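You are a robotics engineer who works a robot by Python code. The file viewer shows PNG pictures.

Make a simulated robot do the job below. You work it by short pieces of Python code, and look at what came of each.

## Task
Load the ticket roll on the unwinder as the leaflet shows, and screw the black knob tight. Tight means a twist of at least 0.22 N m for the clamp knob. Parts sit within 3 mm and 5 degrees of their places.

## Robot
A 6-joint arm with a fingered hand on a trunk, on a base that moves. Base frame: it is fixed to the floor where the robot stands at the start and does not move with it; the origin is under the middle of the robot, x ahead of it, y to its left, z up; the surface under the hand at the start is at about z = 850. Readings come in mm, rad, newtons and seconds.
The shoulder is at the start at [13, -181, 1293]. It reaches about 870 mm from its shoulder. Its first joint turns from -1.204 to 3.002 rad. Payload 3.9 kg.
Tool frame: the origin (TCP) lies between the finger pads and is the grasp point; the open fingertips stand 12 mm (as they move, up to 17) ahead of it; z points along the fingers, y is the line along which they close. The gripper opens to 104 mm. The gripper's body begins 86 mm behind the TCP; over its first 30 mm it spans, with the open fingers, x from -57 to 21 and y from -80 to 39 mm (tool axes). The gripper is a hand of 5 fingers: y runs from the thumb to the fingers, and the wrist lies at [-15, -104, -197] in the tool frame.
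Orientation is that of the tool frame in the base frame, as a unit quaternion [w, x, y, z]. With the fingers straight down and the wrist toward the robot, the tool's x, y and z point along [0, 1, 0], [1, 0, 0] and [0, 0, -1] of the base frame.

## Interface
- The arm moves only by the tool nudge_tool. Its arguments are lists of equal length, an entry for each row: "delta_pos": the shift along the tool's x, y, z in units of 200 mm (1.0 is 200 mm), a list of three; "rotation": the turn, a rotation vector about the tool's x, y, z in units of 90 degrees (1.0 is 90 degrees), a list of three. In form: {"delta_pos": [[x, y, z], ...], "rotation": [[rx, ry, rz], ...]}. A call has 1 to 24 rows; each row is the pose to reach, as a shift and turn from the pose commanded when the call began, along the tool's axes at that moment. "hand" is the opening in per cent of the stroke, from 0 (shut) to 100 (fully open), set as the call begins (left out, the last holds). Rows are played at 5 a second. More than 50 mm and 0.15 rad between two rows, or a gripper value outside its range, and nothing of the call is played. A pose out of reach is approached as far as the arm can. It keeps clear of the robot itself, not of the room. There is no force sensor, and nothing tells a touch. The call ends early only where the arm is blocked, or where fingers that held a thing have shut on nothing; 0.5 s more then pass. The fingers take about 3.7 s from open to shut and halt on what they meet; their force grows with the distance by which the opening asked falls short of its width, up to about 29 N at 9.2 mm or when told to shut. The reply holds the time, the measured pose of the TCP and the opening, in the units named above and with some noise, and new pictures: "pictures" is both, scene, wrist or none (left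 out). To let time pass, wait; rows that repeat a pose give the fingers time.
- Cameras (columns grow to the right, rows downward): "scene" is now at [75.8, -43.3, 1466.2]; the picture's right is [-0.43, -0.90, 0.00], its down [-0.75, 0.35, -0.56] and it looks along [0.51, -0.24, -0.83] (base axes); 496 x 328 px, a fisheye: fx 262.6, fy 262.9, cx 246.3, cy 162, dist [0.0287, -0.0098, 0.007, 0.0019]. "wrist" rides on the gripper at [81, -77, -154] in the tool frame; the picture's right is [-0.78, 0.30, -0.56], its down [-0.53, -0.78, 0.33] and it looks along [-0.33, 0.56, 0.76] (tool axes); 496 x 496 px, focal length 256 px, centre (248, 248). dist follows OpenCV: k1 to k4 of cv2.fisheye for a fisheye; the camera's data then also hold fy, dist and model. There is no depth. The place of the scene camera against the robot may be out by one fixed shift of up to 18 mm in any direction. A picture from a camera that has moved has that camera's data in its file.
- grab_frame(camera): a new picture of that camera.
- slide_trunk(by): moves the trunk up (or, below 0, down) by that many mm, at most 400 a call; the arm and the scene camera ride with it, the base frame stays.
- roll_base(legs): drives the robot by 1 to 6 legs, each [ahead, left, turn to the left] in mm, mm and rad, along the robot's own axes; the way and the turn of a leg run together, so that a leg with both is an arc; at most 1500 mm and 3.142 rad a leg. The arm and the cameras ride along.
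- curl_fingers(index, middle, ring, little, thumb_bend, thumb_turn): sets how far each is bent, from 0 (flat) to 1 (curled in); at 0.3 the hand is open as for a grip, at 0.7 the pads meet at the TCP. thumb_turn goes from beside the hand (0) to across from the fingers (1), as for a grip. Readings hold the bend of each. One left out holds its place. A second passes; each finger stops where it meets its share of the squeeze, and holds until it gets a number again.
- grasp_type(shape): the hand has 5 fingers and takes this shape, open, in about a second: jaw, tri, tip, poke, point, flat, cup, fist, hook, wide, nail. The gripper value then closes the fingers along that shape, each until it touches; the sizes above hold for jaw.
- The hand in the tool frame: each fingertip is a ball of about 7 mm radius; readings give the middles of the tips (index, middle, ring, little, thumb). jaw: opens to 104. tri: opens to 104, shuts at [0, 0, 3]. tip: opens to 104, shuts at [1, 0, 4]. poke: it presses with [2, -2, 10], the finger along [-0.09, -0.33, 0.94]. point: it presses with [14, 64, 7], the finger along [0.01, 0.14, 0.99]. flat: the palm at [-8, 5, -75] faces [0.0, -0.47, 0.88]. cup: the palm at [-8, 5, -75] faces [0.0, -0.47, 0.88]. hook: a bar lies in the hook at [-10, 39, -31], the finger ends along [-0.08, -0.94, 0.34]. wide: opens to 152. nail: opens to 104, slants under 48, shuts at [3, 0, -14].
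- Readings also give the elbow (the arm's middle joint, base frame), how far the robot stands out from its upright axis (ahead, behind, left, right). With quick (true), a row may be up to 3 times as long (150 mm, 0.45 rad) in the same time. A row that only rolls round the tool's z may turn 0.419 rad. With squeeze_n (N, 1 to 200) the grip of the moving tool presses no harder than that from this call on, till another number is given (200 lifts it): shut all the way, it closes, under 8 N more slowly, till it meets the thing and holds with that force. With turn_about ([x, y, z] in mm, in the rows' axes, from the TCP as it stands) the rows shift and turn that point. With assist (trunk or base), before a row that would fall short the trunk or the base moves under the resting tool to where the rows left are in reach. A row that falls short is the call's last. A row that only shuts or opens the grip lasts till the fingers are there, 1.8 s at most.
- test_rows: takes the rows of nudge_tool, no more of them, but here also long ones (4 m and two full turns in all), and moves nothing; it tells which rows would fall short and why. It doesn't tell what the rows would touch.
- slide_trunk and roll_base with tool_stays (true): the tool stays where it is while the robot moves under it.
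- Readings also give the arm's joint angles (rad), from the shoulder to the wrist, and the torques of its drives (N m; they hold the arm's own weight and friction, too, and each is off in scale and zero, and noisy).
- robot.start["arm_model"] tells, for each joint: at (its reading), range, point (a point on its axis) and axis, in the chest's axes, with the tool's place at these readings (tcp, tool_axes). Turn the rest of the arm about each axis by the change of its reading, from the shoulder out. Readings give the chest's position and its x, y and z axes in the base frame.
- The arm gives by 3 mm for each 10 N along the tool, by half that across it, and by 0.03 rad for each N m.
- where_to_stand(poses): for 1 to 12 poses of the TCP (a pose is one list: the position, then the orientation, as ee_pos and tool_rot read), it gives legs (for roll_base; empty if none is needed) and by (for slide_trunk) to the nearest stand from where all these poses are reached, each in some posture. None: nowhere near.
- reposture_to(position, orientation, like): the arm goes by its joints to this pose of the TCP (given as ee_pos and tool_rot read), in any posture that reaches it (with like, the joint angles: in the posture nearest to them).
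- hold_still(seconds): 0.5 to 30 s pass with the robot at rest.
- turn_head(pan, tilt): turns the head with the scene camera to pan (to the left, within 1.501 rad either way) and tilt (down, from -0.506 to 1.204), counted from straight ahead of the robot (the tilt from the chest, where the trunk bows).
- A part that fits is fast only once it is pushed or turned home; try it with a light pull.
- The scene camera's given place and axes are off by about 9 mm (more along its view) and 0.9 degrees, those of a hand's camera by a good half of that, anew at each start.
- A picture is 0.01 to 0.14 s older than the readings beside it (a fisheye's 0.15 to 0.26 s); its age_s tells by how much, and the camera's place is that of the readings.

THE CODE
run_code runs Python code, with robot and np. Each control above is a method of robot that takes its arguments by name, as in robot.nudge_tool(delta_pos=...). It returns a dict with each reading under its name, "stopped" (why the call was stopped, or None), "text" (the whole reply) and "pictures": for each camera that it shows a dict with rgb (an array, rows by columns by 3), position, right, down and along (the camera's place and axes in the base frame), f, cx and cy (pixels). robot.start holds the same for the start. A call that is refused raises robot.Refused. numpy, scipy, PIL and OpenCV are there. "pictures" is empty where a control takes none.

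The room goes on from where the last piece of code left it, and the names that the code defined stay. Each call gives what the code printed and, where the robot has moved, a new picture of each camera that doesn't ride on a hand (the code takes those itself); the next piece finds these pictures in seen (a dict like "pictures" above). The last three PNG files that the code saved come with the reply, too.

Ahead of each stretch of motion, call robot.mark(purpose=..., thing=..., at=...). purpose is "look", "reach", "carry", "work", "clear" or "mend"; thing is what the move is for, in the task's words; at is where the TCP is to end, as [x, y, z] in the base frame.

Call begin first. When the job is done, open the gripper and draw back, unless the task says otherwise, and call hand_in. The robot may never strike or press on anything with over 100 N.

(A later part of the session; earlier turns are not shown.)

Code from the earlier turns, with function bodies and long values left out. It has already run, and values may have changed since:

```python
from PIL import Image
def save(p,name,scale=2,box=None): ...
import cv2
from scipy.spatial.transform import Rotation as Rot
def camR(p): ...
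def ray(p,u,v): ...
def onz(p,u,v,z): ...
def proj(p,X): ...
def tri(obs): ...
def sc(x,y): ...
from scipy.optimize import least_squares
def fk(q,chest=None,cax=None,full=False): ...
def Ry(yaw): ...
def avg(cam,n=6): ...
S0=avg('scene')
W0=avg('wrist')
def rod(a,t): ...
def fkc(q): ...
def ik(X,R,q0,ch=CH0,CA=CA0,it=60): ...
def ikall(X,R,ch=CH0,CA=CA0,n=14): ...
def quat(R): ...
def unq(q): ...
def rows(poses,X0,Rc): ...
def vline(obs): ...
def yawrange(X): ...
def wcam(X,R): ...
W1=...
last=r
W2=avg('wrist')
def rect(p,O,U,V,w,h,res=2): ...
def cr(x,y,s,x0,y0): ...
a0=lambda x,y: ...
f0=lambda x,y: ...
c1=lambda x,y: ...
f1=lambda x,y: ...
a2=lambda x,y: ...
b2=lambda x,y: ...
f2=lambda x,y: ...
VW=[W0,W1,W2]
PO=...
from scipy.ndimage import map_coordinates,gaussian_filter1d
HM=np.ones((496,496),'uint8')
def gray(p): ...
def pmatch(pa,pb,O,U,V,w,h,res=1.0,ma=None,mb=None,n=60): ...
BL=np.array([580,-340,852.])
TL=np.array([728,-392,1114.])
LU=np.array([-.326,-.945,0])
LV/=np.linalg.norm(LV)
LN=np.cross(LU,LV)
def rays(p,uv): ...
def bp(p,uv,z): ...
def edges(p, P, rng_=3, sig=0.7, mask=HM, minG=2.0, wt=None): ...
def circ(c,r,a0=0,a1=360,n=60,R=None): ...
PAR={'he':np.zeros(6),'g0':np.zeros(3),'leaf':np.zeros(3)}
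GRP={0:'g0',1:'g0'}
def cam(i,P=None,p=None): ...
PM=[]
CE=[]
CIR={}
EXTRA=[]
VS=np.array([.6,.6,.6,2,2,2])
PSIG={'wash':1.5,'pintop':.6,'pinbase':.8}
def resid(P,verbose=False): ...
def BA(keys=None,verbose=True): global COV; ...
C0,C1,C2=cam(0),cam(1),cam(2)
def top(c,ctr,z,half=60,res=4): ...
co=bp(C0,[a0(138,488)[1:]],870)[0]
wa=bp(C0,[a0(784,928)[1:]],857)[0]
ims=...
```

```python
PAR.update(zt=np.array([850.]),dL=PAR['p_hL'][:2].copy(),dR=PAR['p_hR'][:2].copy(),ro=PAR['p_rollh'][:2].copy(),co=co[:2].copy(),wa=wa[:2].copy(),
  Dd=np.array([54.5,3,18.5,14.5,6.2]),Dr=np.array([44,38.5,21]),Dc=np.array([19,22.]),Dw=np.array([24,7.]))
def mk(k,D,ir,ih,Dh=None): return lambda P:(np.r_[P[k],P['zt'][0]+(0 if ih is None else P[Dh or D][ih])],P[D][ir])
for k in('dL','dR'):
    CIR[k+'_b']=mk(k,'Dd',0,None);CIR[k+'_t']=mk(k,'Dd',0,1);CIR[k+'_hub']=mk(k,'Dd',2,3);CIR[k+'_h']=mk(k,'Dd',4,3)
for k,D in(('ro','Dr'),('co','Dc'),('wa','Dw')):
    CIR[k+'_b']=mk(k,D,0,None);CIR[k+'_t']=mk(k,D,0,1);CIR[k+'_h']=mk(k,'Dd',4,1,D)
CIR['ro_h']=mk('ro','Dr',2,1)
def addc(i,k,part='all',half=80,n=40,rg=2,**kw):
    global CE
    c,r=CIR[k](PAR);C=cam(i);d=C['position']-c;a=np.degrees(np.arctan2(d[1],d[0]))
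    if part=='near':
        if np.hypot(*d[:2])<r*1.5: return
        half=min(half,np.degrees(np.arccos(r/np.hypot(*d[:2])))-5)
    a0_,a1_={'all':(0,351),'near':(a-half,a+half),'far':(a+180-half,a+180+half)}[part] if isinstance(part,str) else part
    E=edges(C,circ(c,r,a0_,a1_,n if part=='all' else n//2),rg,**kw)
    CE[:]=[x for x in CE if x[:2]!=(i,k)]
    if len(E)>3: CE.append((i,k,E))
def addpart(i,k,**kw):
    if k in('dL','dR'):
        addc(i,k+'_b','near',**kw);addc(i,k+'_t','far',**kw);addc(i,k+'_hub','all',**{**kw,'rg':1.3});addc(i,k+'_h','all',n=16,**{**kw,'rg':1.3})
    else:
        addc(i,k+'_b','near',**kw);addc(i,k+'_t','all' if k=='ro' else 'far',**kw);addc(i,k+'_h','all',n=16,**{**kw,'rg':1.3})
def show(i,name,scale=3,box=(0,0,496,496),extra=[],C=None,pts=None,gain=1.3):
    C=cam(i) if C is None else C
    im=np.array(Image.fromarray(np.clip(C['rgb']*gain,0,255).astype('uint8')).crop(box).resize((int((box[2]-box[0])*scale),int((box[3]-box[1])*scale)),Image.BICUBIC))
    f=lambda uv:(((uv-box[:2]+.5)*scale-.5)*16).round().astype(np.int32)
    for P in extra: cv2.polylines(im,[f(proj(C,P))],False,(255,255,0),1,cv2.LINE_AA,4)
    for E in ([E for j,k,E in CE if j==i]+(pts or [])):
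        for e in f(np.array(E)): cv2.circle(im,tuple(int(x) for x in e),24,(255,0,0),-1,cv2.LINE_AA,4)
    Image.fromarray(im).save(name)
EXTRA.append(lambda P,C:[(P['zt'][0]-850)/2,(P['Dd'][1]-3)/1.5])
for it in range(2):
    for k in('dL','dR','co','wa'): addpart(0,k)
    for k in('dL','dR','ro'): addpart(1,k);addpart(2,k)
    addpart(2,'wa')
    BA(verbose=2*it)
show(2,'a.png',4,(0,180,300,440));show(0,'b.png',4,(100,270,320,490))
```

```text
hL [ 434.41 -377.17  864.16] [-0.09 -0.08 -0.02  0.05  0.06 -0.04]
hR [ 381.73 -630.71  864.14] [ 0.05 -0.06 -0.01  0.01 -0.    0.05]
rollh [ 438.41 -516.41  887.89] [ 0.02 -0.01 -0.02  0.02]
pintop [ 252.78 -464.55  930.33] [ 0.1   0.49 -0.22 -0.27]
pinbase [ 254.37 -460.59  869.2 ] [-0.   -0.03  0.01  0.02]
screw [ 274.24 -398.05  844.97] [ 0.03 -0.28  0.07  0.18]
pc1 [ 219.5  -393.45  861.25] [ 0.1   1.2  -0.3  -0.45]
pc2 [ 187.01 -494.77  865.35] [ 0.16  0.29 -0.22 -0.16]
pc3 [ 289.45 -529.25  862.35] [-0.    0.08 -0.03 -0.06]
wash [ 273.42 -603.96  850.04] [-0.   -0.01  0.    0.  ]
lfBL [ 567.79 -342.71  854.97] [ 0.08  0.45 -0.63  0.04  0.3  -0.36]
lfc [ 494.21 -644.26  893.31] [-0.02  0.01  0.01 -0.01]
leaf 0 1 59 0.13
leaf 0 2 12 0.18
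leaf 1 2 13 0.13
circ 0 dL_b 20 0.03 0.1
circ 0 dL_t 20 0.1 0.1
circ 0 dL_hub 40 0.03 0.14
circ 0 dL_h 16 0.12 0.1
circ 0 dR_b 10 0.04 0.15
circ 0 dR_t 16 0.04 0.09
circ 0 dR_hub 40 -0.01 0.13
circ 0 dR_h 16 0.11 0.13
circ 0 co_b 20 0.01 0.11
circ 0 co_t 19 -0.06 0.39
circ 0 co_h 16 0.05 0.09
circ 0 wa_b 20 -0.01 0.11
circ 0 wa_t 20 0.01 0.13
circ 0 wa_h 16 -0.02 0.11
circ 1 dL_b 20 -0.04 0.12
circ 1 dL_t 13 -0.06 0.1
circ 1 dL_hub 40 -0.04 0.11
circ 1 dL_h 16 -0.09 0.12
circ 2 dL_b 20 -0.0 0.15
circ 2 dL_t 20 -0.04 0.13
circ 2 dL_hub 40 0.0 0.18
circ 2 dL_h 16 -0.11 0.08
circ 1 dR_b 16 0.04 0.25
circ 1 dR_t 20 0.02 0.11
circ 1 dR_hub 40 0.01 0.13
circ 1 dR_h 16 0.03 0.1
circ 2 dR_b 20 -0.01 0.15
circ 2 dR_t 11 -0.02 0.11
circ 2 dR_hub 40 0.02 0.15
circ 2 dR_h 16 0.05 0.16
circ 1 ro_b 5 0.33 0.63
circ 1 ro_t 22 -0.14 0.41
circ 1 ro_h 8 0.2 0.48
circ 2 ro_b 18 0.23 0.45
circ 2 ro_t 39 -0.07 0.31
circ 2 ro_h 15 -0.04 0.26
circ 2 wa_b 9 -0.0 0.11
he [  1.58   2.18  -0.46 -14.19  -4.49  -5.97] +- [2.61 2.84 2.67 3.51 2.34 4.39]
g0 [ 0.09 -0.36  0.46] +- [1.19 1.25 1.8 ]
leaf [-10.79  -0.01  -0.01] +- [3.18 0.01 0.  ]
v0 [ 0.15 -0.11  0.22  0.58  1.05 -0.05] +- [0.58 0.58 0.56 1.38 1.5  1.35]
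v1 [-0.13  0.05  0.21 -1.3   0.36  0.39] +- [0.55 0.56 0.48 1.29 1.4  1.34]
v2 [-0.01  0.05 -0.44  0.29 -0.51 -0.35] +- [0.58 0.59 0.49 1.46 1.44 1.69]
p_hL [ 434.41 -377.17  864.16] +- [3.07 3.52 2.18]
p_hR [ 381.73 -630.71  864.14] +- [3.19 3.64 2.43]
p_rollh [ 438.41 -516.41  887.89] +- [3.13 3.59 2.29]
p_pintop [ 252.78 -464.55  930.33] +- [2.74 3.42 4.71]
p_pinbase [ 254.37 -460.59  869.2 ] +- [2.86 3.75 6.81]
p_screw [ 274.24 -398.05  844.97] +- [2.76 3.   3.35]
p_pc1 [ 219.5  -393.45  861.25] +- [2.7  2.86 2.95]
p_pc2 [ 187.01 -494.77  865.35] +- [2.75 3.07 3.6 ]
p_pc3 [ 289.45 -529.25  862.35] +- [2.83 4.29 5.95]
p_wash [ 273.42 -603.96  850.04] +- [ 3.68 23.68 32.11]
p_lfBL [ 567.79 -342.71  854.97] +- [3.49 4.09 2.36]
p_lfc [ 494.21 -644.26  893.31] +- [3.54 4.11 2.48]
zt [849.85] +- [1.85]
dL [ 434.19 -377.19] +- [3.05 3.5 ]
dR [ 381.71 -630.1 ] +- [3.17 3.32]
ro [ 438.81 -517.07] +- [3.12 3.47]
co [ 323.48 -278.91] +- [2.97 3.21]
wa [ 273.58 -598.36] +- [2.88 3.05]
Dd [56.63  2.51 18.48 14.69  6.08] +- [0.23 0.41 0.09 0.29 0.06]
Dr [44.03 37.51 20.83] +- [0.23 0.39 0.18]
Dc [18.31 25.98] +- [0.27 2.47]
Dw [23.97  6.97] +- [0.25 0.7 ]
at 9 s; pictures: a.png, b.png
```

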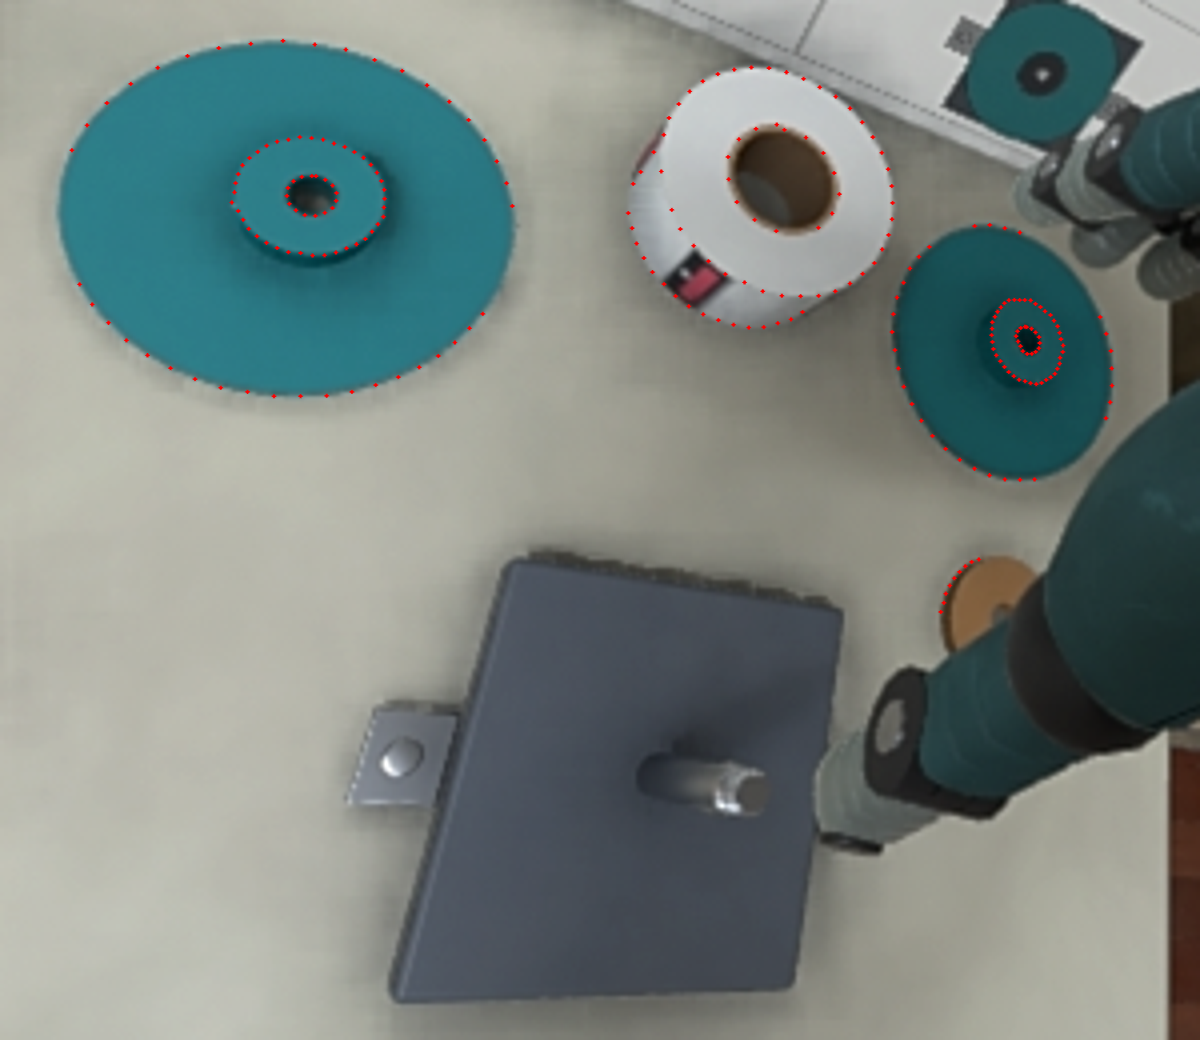

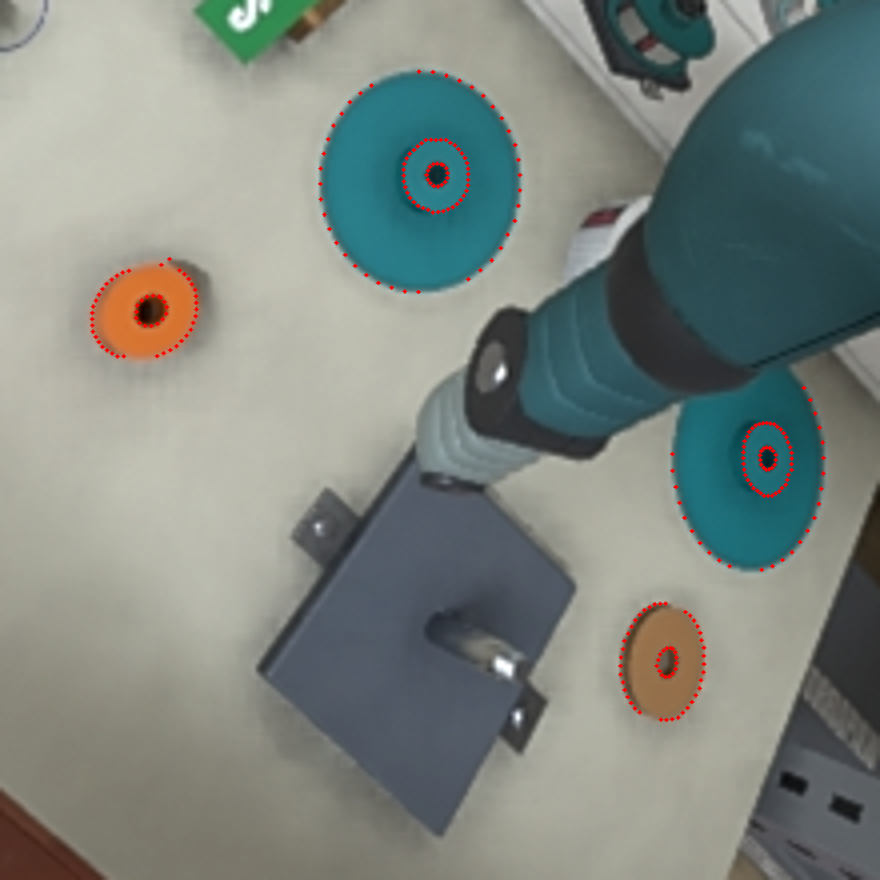

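```python
for k in('wash','pc1','pc2','pc3','pinbase','pintop','screw','hL','hR','rollh'):
    if k in('pintop',): PINTOP=PO[k]
    PO.pop(k);PAR.pop('p_'+k)
PAR.update(pin=np.array([254.3,-461.8]),Dp=np.array([np.radians(-18.5),54.,14.,85.,5.6]))  # angle, half size, plate height, pin top height, pin radius
LE=[]
def pedge(P,s,low,f=1):
    a=P['Dp'][0]+s*np.pi/2;n=np.array([np.cos(a),np.sin(a),0]);t=np.array([-n[1],n[0],0]);h=P['Dp'][1]
    c=np.r_[P['pin'],P['zt'][0]+(.7 if low else P['Dp'][2]-.7)]+n*h
    return np.array([c-t*h*f,c+t*h*f]),n
def pinsil(P,C,sg,z0,z1):
    d=C['position'][:2]-P['pin'];D=np.linalg.norm(d);r=P['Dp'][4];a=np.arctan2(d[1],d[0])+sg*np.arccos(r/D);q=P['pin']+r*np.array([np.cos(a),np.sin(a)])
    return np.array([[*q,z0],[*q,z1]])
def lres(P,C):
    out=[]
    for i,kind,s,low,E in LE:
        L=pedge(P,s,low)[0] if kind=='pl' else pinsil(P,C[i],s,870,920)
        y=proj(C[i],L);t=y[1]-y[0];t/=np.linalg.norm(t);out.append(((E-y[0])[:,0]*t[1]-(E-y[0])[:,1]*t[0])/.5)
    for i,u,v in PINTOP: out.append((proj(C[i],np.r_[P['pin'],P['zt'][0]+P['Dp'][3]])[0]-[u,v])/(.8 if i==0 else .25))
    return np.concatenate(out)
EXTRA.append(lres)
def addplate(i,sides=range(4),pin=(872,912),mask=HM,rg=2):
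    C=cam(i);LE[:]=[x for x in LE if x[0]!=i]
    for s in sides:
        L,n=pedge(PAR,s,0);low=(C['position']-L[0])@n>0;L=pedge(PAR,s,low,.88)[0]
        E=edges(C,np.linspace(L[0],L[1],20),rg,mask=mask,wt=[-1,0,1] if not low else None,minG=1.5)
        if len(E)>3: LE.append((i,'pl',s,low,E))
    if pin:
      for sg in(-1,1):
        L=pinsil(PAR,C,sg,*pin);E=edges(C,np.linspace(L[0],L[1],12),rg,mask=mask)
        if len(E)>3: LE.append((i,'pin',sg,0,E))
for it in range(2):
    addplate(0);addplate(2);BA(verbose=it)
def ball(C,c,r):
    d=c-C['position'];d/=np.linalg.norm(d);a=np.cross(d,[0,0,1.]);a/=np.linalg.norm(a);return circ(c,r,R=np.c_[a,np.cross(d,a),d])
def tips(r): return np.array(r['ee_pos'])+np.array(r['fingertips'])@unq(r['tool_rot']).T
def pinmodel(): 
    z=PAR['zt'][0];return [circ(np.r_[PAR['pin'],z+PAR['Dp'][2]],PAR['Dp'][4]),circ(np.r_[PAR['pin'],z+PAR['Dp'][3]],4.3)]
show(2,'a.png',5,(80,190,340,440),extra=[ball(cam(2),t,7) for t in tips(last)]+pinmodel(),pts=[x[4] for x in LE if x[0]==2])
```

```text
he [  2.34   1.13   0.23 -14.81  -5.33  -6.42] +- [2.62 2.72 2.66 3.35 2.27 4.4 ]
g0 [ 0.21 -0.03 -0.01] +- [1.19 1.23 1.79]
leaf [-9.79 -0.02 -0.01] +- [3.09 0.01 0.  ]
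v0 [ 0.16 -0.07  0.14  0.13  0.69 -0.63] +- [0.58 0.57 0.55 1.32 1.43 1.35]
v1 [-0.13  0.07  0.13 -1.34  0.31  0.54] +- [0.54 0.56 0.45 1.29 1.39 1.35]
v2 [-0.03  0.   -0.26  0.97 -0.42  0.11] +- [0.58 0.58 0.45 1.43 1.37 1.68]
p_lfBL [ 568.81 -343.06  854.85] +- [3.32 4.11 2.36]
p_lfc [ 495.24 -644.82  893.06] +- [3.39 4.12 2.48]
zt [849.76] +- [1.85]
dL [ 435.16 -377.66] +- [2.89 3.51]
dR [ 382.64 -630.75] +- [3.01 3.33]
ro [ 439.76 -517.63] +- [2.95 3.49]
co [ 324.56 -279.13] +- [2.82 3.21]
wa [ 274.36 -598.89] +- [2.73 3.04]
Dd [56.72  2.26 18.5  14.54  6.09] +- [0.23 0.39 0.08 0.28 0.06]
Dr [44.04 37.46 20.83] +- [0.22 0.39 0.17]
Dc [18.32 26.  ] +- [0.27 2.47]
Dw [24.01  6.83] +- [0.25 0.7 ]
pin [ 255.35 -461.1 ] +- [2.55 2.89]
Dp [-0.31 54.4  14.39 92.17  5.42] +- [0.01 0.25 0.77 0.9  0.1 ]
at 9 s; pictures: a.png
```

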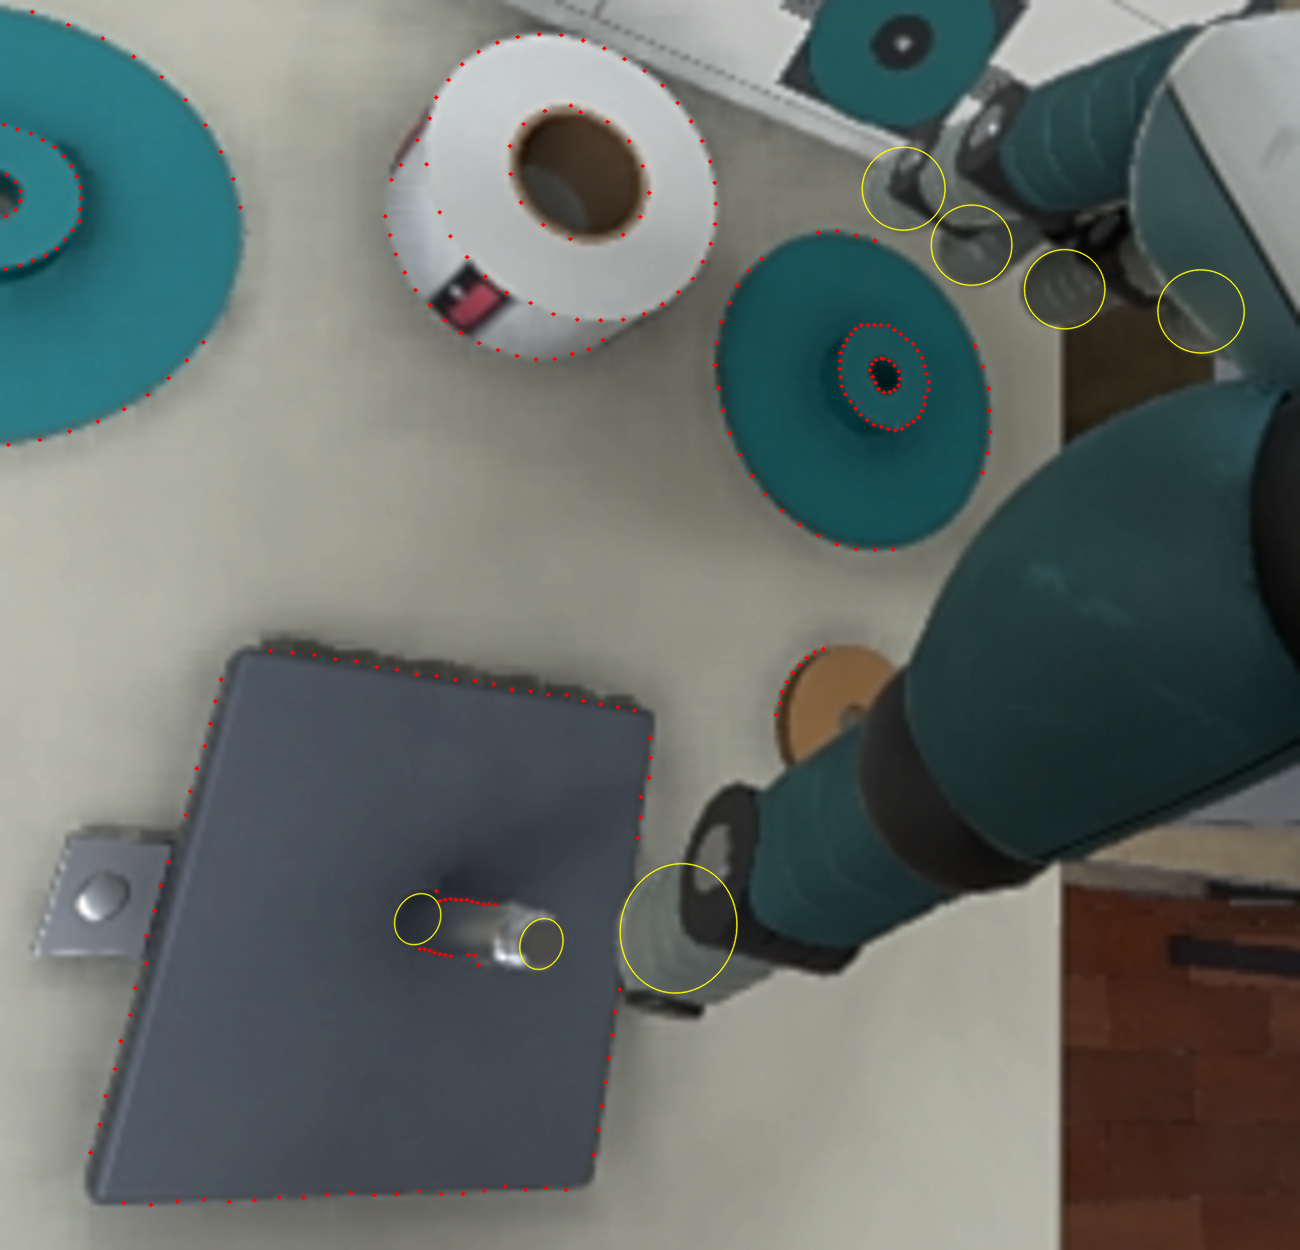

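```python
from scipy.spatial.transform import Slerp
CMD=[np.array(last['ee_pos']),unq(last['tool_rot'])];LOG=[];RD={0:robot.start,2:last}
def brief(r): print('t',r['time'],'stop',r['stopped'],'ee',r['ee_pos'],'cmd',CMD[0],'rot err',np.degrees(Rot.from_matrix(unq(r['tool_rot'])@CMD[1].T).as_rotvec()),'w',r['gripper_width'],'\n tips',r['fingertips'],'bend',r['bend'],'\n q',r['joint angles'],'tau',r['joint torques'],'chest',r['chest position'])
def play(poses,quiet=False,**kw):
    global last
    r=robot.nudge_tool(**rows(poses,*CMD),**kw);CMD[:]=[np.array(poses[-1][0],float),poses[-1][1]];last=r;LOG.append((CMD[0].copy(),CMD[1].copy(),r))
    if not quiet or r['stopped']: brief(r)
    if r['stopped']: print(r['text'])
    return r
def path(pts,R=None,v=30,n=None,start=None):
    # Bezier through control points, eased
    S=CMD if start is None else start
    P=np.array([S[0]]+[np.array(p,float) for p in pts]);R=S[1] if R is None else R
    from scipy.special import comb
    m=len(P)-1;t=np.linspace(0,1,400)[:,None];Bz=sum(comb(m,i)*t**i*(1-t)**(m-i)*P[i] for i in range(m+1))
    L=np.r_[0,np.cumsum(np.linalg.norm(np.diff(Bz,axis=0),axis=1)+1e-9)];rv=Rot.from_matrix(R@S[1].T).as_rotvec()
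    if n is None: n=int(max(np.ceil(L[-1]/v)+1,np.ceil(np.linalg.norm(rv)/.1),2))
    u=np.arange(1,n+1)/n;s=.35*u+.65*(3*u**2-2*u**3)
    return [(np.array([np.interp(a*L[-1],L,Bz[:,k]) for k in range(3)]),Rot.from_rotvec(rv*a).as_matrix()@S[1]) for a in s]
def test(poses):
    t=robot.test_rows(**rows(poses,*CMD))['text'];print(t.split('\n')[0]);return 'would fall short: row' not in t
def snap():
    W=avg('wrist',5);VW.append(W);i=len(VW)-1;PAR['v%d'%i]=np.zeros(6);RD[i]=last
    R=unq(last['tool_rot']);print('view',i,'HE',R.T@(W['position']-last['ee_pos']),'HE cmd',CMD[1].T@(W['position']-CMD[0]));return i
RP=Ry(-19)
G=np.r_[PAR['wa'],0]+RP@[2.5,0,0]
ps=path([[G[0]+5,G[1]+5,1010],[G[0],G[1],900]],RP)
if test(ps):
    robot.mark(purpose='reach',thing='washer',at=[G[0],G[1],867])
    robot.grasp_type(shape='tri')
    play(ps,hand=60);i=snap()
    show(i,'a.png',2,extra=[ball(cam(i),t,7) for t in tips(last)]+pinmodel()+[circ(*CIR['wa_t'](PAR)),circ(*CIR['dR_t'](PAR))])
```

```text
every row is in reach
t 12.3 stop None ee [274.1, -596.9, 899.3] cmd [ 275.18 -596.52  900.  ] rot err [ 0.    0.   -0.06] w 62.2 
 tips [[8.4, 38.3, 4.0], [-9.1, 38.2, 4.3], [-25.5, -7.2, -56.2], [-36.3, -7.5, -61.9], [0.1, -38.6, 2.1]] bend [0.46, 0.46, 0.95, 0.96, 0.46, 0.99] 
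 q [0.222, 0.737, 0.0, 1.56, 0.733, -1.129, -0.003] tau [10.61, 11.91, 0.0, 5.65, -0.77, 0.8, 0.01] chest [-70.2, 18.5, 1291.5]
view 3 HE [  80.74  -74.97 -151.6 ] HE cmd [  80.11  -75.79 -150.9 ]
at 12 s; pictures: scene, a.png
```

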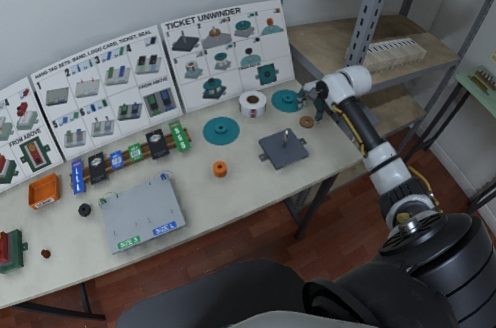

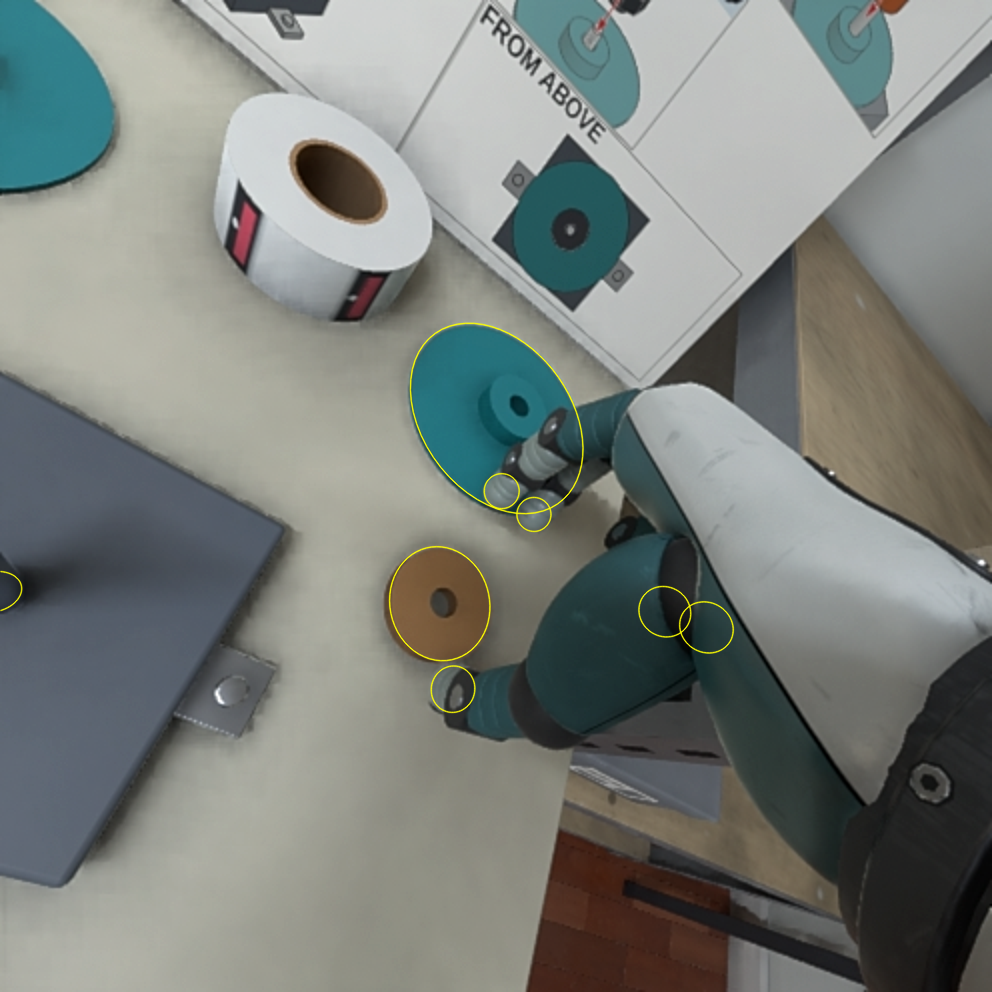

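```python
HM2=np.ones((496,496),'uint8')
cv2.fillPoly(HM2,[np.array([(238,245),(248,222),(275,198),(320,188),(350,184),(400,218),(420,226),(496,272),(496,496),(412,496),(415,440),(360,390),(346,345),(285,378),(250,375),(218,368),(210,340),(225,328),(255,322),(265,295),(295,270),(260,270),(240,256)])],0)
for it in range(2):
    for k in('dL','dR','ro','wa'): addpart(3,k,mask=HM2)
    addc(3,'wa_t','all',mask=HM2,rg=1.2)
    addplate(3,pin=None,mask=HM2,rg=3-it);BA(verbose=it)
show(3,'a.png',7,(180,215,300,380),extra=[ball(cam(3),t,7) for t in tips(last)])
show(2,'b.png',7,(190,205,320,400),extra=[ball(cam(2),t,7) for t in tips(RD[2])])
```

```text
he [  2.74   0.54   0.31 -14.9   -5.48  -5.87] +- [2.08 2.15 2.15 2.23 1.77 3.01]
g0 [ 0.29 -0.2  -0.13] +- [1.11 1.12 1.53]
leaf [-9.04 -0.02 -0.01] +- [2.43 0.   0.  ]
v0 [ 0.14 -0.12  0.28 -0.15  0.93 -0.65] +- [0.56 0.56 0.52 1.2  1.31 1.31]
v1 [-0.09  0.09  0.05 -1.61  0.45  0.5 ] +- [0.52 0.54 0.37 1.19 1.35 1.31]
v2 [-0.09 -0.09 -0.36  0.81 -0.23  0.04] +- [0.55 0.54 0.37 1.28 1.27 1.31]
p_lfBL [ 569.53 -343.58  854.81] +- [2.61 2.6  2.35]
p_lfc [ 495.73 -645.56  893.04] +- [2.33 3.02 2.47]
zt [849.67] +- [1.85]
dL [ 435.76 -378.16] +- [2.32 2.37]
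dR [ 383.02 -631.43] +- [2.12 2.3 ]
ro [ 440.35 -518.28] +- [2.18 2.34]
co [ 325.12 -279.51] +- [2.43 2.35]
wa [ 274.7  -599.23] +- [2.07 2.24]
Dd [56.8   2.25 18.52 14.55  6.17] +- [0.15 0.26 0.06 0.19 0.05]
Dr [44.11 37.41 21.11] +- [0.13 0.19 0.1 ]
Dc [18.37 25.78] +- [0.26 2.48]
Dw [23.92  7.55] +- [0.11 0.29]
pin [ 255.73 -461.58] +- [2.15 2.22]
Dp [-0.31 54.46 14.46 92.3   5.43] +- [0.   0.15 0.44 0.79 0.1 ]
v3 [ 0.05  0.12  0.04  0.62 -0.63  0.1 ] +- [0.56 0.54 0.48 1.3  1.46 1.36]
at 12 s; pictures: a.png, b.png
```

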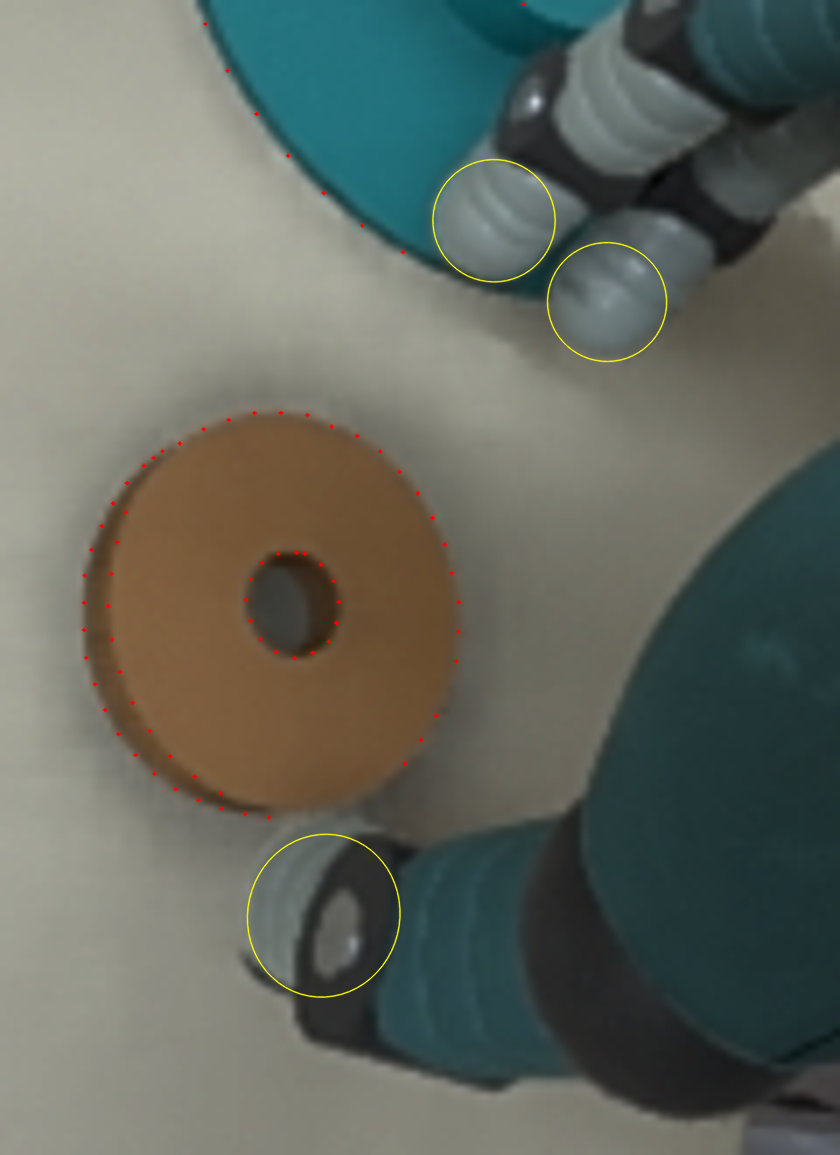

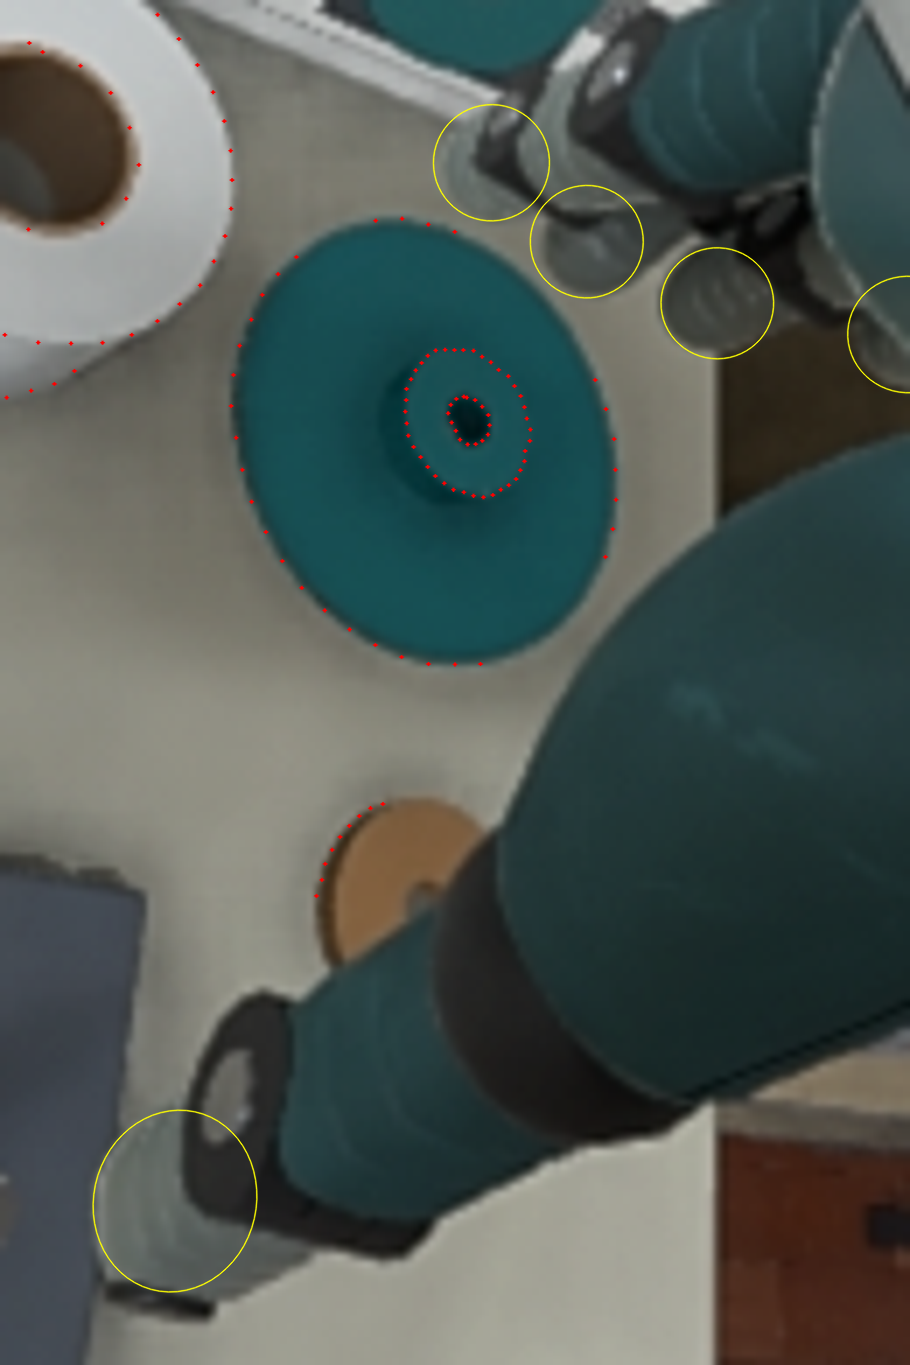

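```python
G=np.r_[PAR['wa'],861.6]-RP@[0,1.2,0]+[0.5,0,0]
play(path([G],v=12));i=snap()
for k in('dR','ro','wa'): addpart(i,k,mask=HM2)
addplate(i,pin=None,mask=HM2,rg=3);BA(['v%d'%i])
show(i,'a.png',6,(170,200,330,390),extra=[ball(cam(i),t,7) for t in tips(last)]+[circ(*CIR['wa_t'](PAR))])
```

```text
t 13.7 stop None ee [276.3, -598.5, 863.1] cmd [ 274.07 -598.84  861.6 ] rot err [-0.09 -0.07  0.04] w 62.2 
 tips [[8.4, 38.3, 4.0], [-9.1, 38.2, 4.3], [-25.5, -7.2, -56.2], [-36.3, -7.5, -61.9], [0.1, -38.6, 2.1]] bend [0.46, 0.46, 0.95, 0.96, 0.46, 0.99] 
 q [0.225, 0.679, 0.0, 1.466, 0.707, -1.054, -0.07] tau [9.51, 11.52, -0.04, 4.76, -0.73, 0.49, -0.03] chest [-70.7, 19.0, 1291.5]
view 4 HE [  81.17  -78.14 -150.42] HE cmd [  82.34  -76.44 -151.7 ]
v4 [ 0.41 -0.49  0.4   0.52 -1.56 -0.12] +- [0.12 0.13 0.21 0.73 0.85 0.36]
at 14 s; pictures: scene, a.png
```

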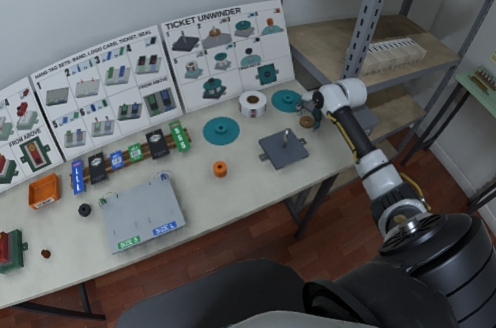

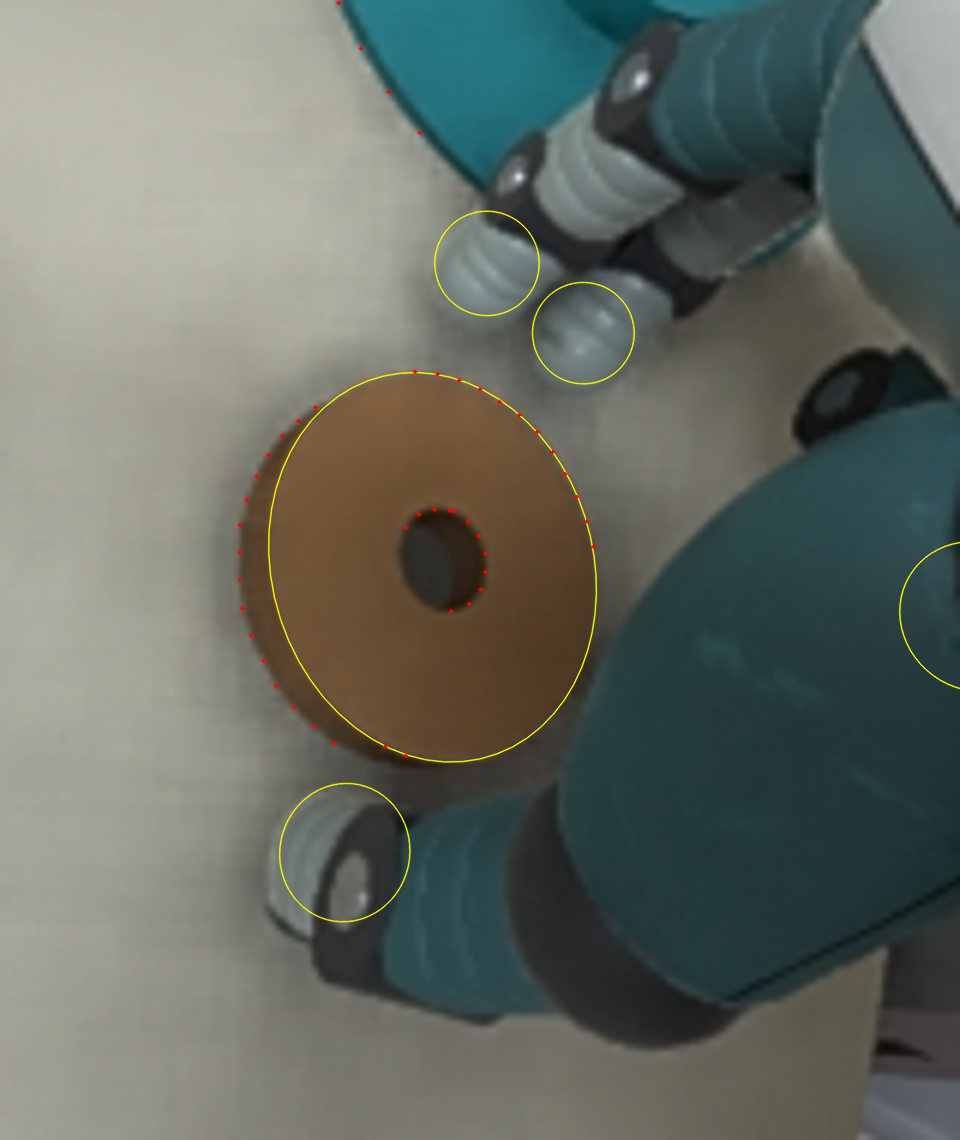

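```python
HE_t=np.array([80.9,-75.6,-151.7])
HE_R=Rot.from_matrix([unq(RD[i]['tool_rot']).T@camR(VW[i]) for i in RD]).mean().as_matrix()
def toolpose(i):
    p=VW[i];R=Rot.from_matrix(camR(p)).as_matrix()@HE_R.T;v=PAR['v%d'%i];t=p['position']+v[:3];R=cv2.Rodrigues(v[3:]/1000)[0]@R
    if i in GRP:
        g=PAR[GRP[i]];Rz=cv2.Rodrigues(np.array([0,0,g[2]/1000]))[0];t=Rz@t+[g[0],g[1],0];R=Rz@R
    return t-R@HE_t,R
def tipsv(i):
    X,R=toolpose(i);return X+np.array(RD[i]['fingertips'])@R.T
X,R=toolpose(4);print(X,'washer top in tool',R.T@(CIR['wa_t'](PAR)[0]-X))
r=play([tuple(CMD)],hand=0,squeeze_n=8)
i=snap();show(i,'a.png',6,(170,200,330,390),extra=[ball(cam(i),t,7) for t in tipsv(i)]+[circ(*CIR['wa_t'](PAR))])
```

```text
[ 274.48 -597.99  862.29] washer top in tool [-1.1   0.6   5.07]
t 15.8 stop None ee [275.9, -598.8, 863.3] cmd [ 274.07 -598.84  861.6 ] rot err [-0.09 -0.07 -0.22] w 40.1 
 tips [[9.0, 25.8, 3.9], [-8.7, 26.3, 4.4], [-25.0, -7.2, -60.8], [-35.1, -7.9, -66.3], [-0.2, -29.6, 2.8]] bend [0.55, 0.56, 0.99, 1.0, 0.54, 1.0] 
 q [0.223, 0.681, 0.0, 1.466, 0.709, -1.054, -0.07] tau [9.14, 11.05, -0.25, 4.83, -0.78, 0.3, -0.04] chest [-69.9, 20.6, 1292.2]
view 5 HE [  80.66  -78.34 -150.42] HE cmd [  81.77  -76.56 -151.9 ]
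at 16 s; pictures: scene, a.png
```

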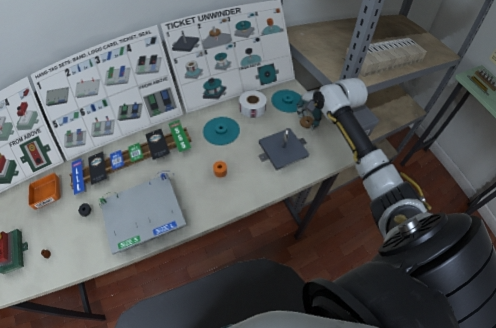

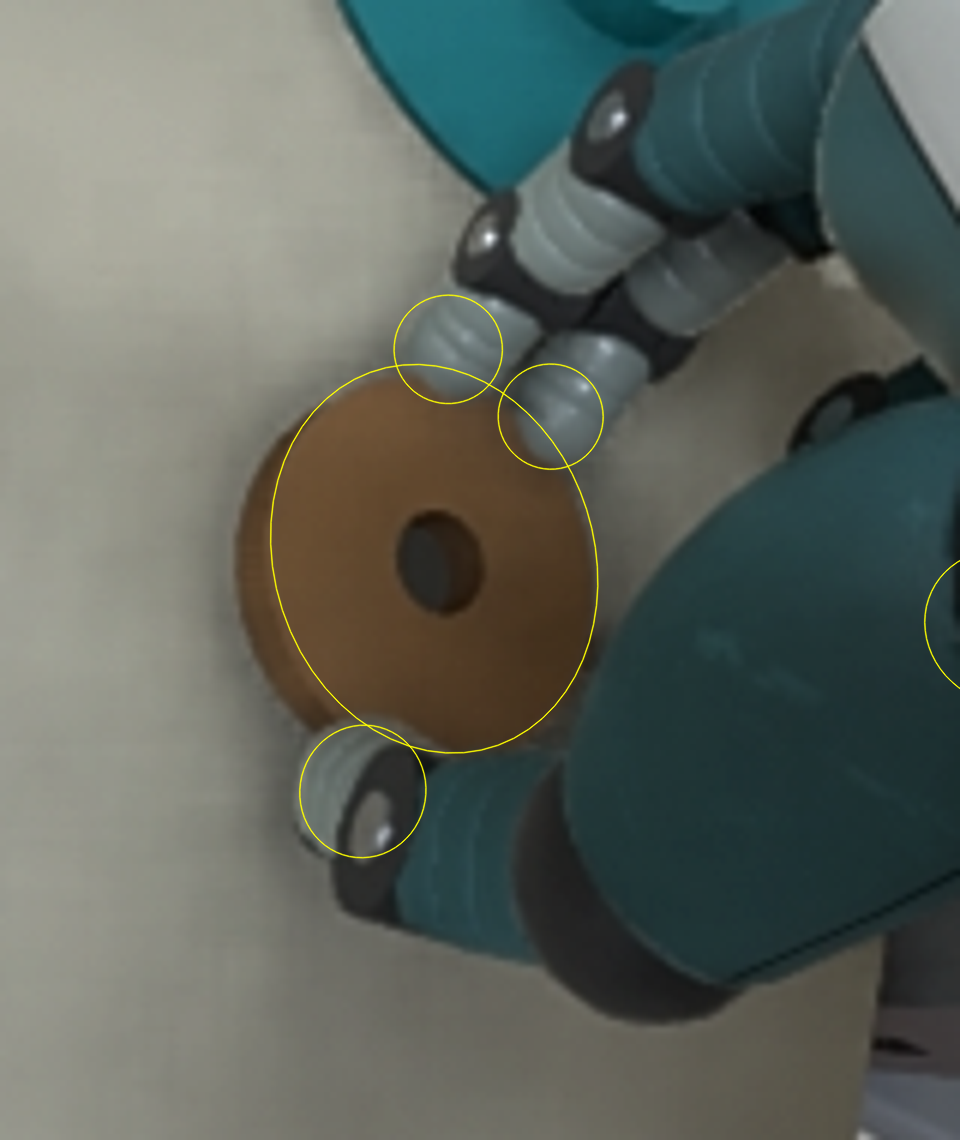

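```python
robot.mark(purpose='carry',thing='washer',at=[*PAR['pin'].round(),877])
play(path([CMD[0]+[0,0,16]],v=8))
i=snap();show(i,'a.png',6,(170,200,330,390),extra=[ball(cam(i),t,7) for t in tipsv(i)]+[circ(*CIR['wa_t'](PAR))])
```

```text
t 17.1 stop stopped in row 4: the held thing left the tool; the commanded pose is now the measured one ee [274.9, -599.8, 876.7] cmd [ 274.07 -598.84  877.6 ] rot err [-0.07  0.09  0.04] w 22.4 
 tips [[7.9, 16.8, 4.0], [-8.7, 17.1, 4.1], [-24.8, -7.3, -56.0], [-36.1, -8.7, -62.9], [0.3, -19.8, 2.9]] bend [0.63, 0.62, 0.96, 0.97, 0.61, 1.0] 
 q [0.222, 0.705, 0.0, 1.503, 0.719, -1.086, -0.044] tau [11.64, 12.07, -0.15, 5.72, -0.74, 0.75, -0.02] chest [-70.6, 19.0, 1292.7]
time: 17.1
ee_pos: [274.9, -599.8, 876.7]
tool_rot: [0.0, 0.814, 0.581, -0.001]
gripper_width: 22.4
shape: tri
bend: [0.63, 0.62, 0.96, 0.97, 0.61, 1.0]
fingertips: [[7.9, 16.8, 4.0], [-8.7, 17.1, 4.1], [-24.8, -7.3, -56.0], [-36.1, -8.7, -62.9], [0.3, -19.8, 2.9]]
joint angles: [0.222, 0.705, 0.0, 1.503, 0.719, -1.086, -0.044]
joint torques: [11.64, 12.07, -0.15, 5.72, -0.74, 0.75, -0.02]
elbow: [-79.0, -389.9, 1053.1]
joints allow a turn about the tool's z of: [2.443, -1.047]
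trunk travel left (down, up): [-395.0, 62.0]
robot x, y, heading: [-42.6, 14.1, -0.329]
stands out: [556.0, 315.0, 287.0, 542.0]
chest position: [-70.6, 19.0, 1292.7]
chest axes: [[0.9468, -0.3215, -0.0119], [0.3216, 0.9469, 0.0037], [0.0101, -0.0074, 0.9999]]
head pan, tilt: [-0.443, 0.962]
stopped in row 4: the held thing left the tool; the commanded pose is now the measured one
view 6 HE [  81.31  -76.4  -151.24] HE cmd [  80.87  -75.17 -150.3 ]
at 18 s; pictures: scene, a.png
```

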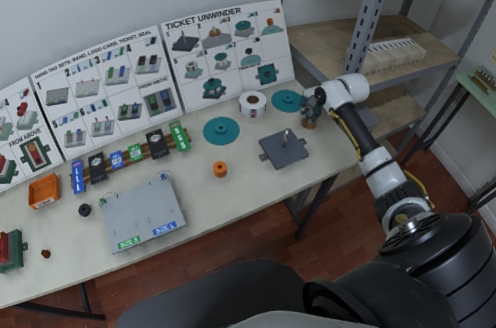

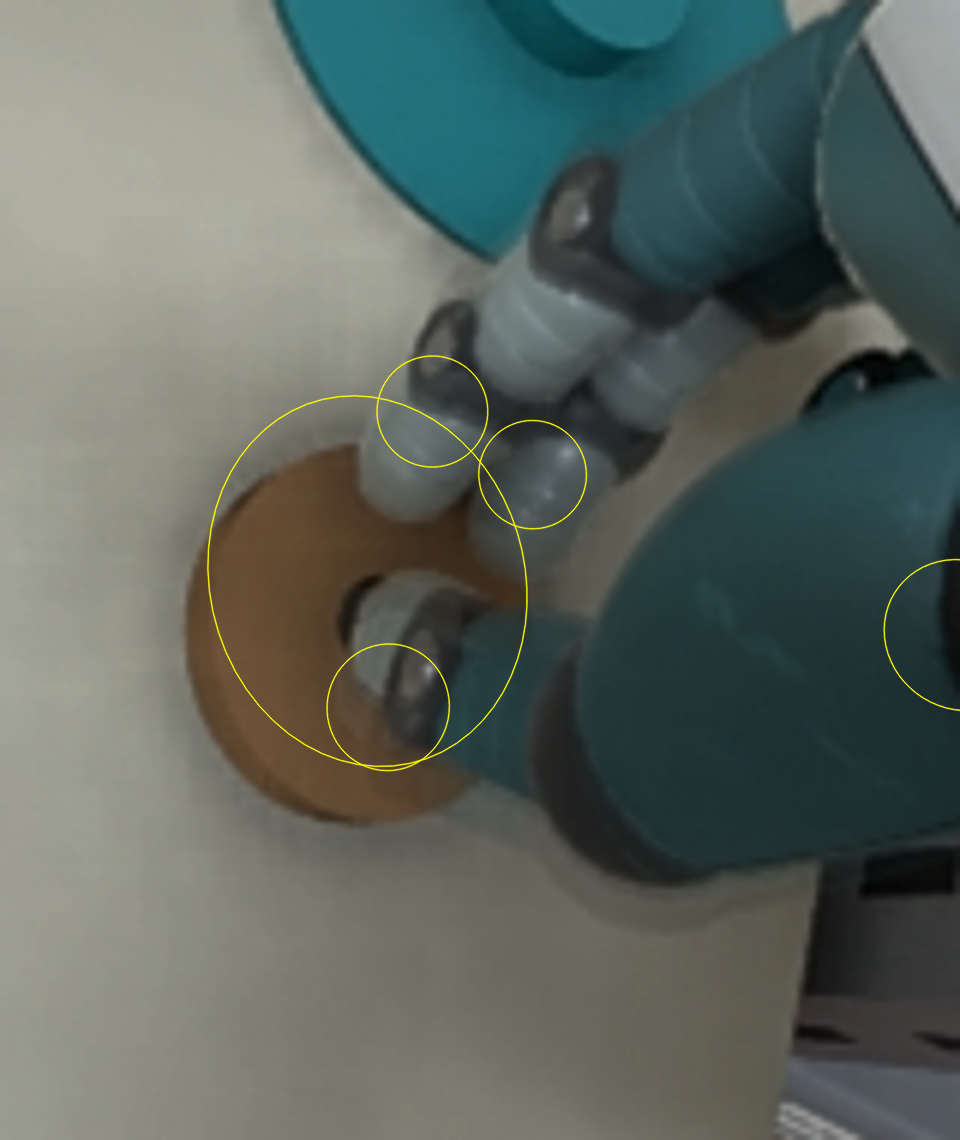

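```python
ims=[]
for j in(4,5):
    im=Image.fromarray(np.clip(VW[j]['rgb']*1.7,0,255).astype('uint8')).crop((200,225,300,360)).resize((800,1080),Image.LANCZOS);ims.append(np.array(im))
Image.fromarray(np.hstack(ims)).save('a.png')
i=snap();show(i,'b.png',6,(170,200,330,390),gain=1.6)
for j in(5,7):
    for k in('dR','ro'): addpart(j,k,mask=HM2)
    addplate(j,pin=None,mask=HM2,rg=3);BA(['v%d'%j])
for j in(3,4,5,7): print(j,toolpose(j)[0])
```

```text
view 7 HE [  81.3   -76.42 -151.24] HE cmd [  80.86  -75.19 -150.3 ]
v5 [ 0.32 -0.55  0.28  0.42 -2.01  0.54] +- [0.14 0.14 0.27 0.76 1.1  0.4 ]
v7 [-0.7  -0.18  0.36  1.02 -0.78  1.4 ] +- [0.15 0.15 0.28 0.73 1.1  0.4 ]
3 [ 274.56 -596.73  898.93]
4 [ 274.48 -597.99  862.29]
5 [ 274.18 -598.45  862.33]
7 [ 273.61 -599.15  876.49]
at 18 s; pictures: a.png, b.png
```

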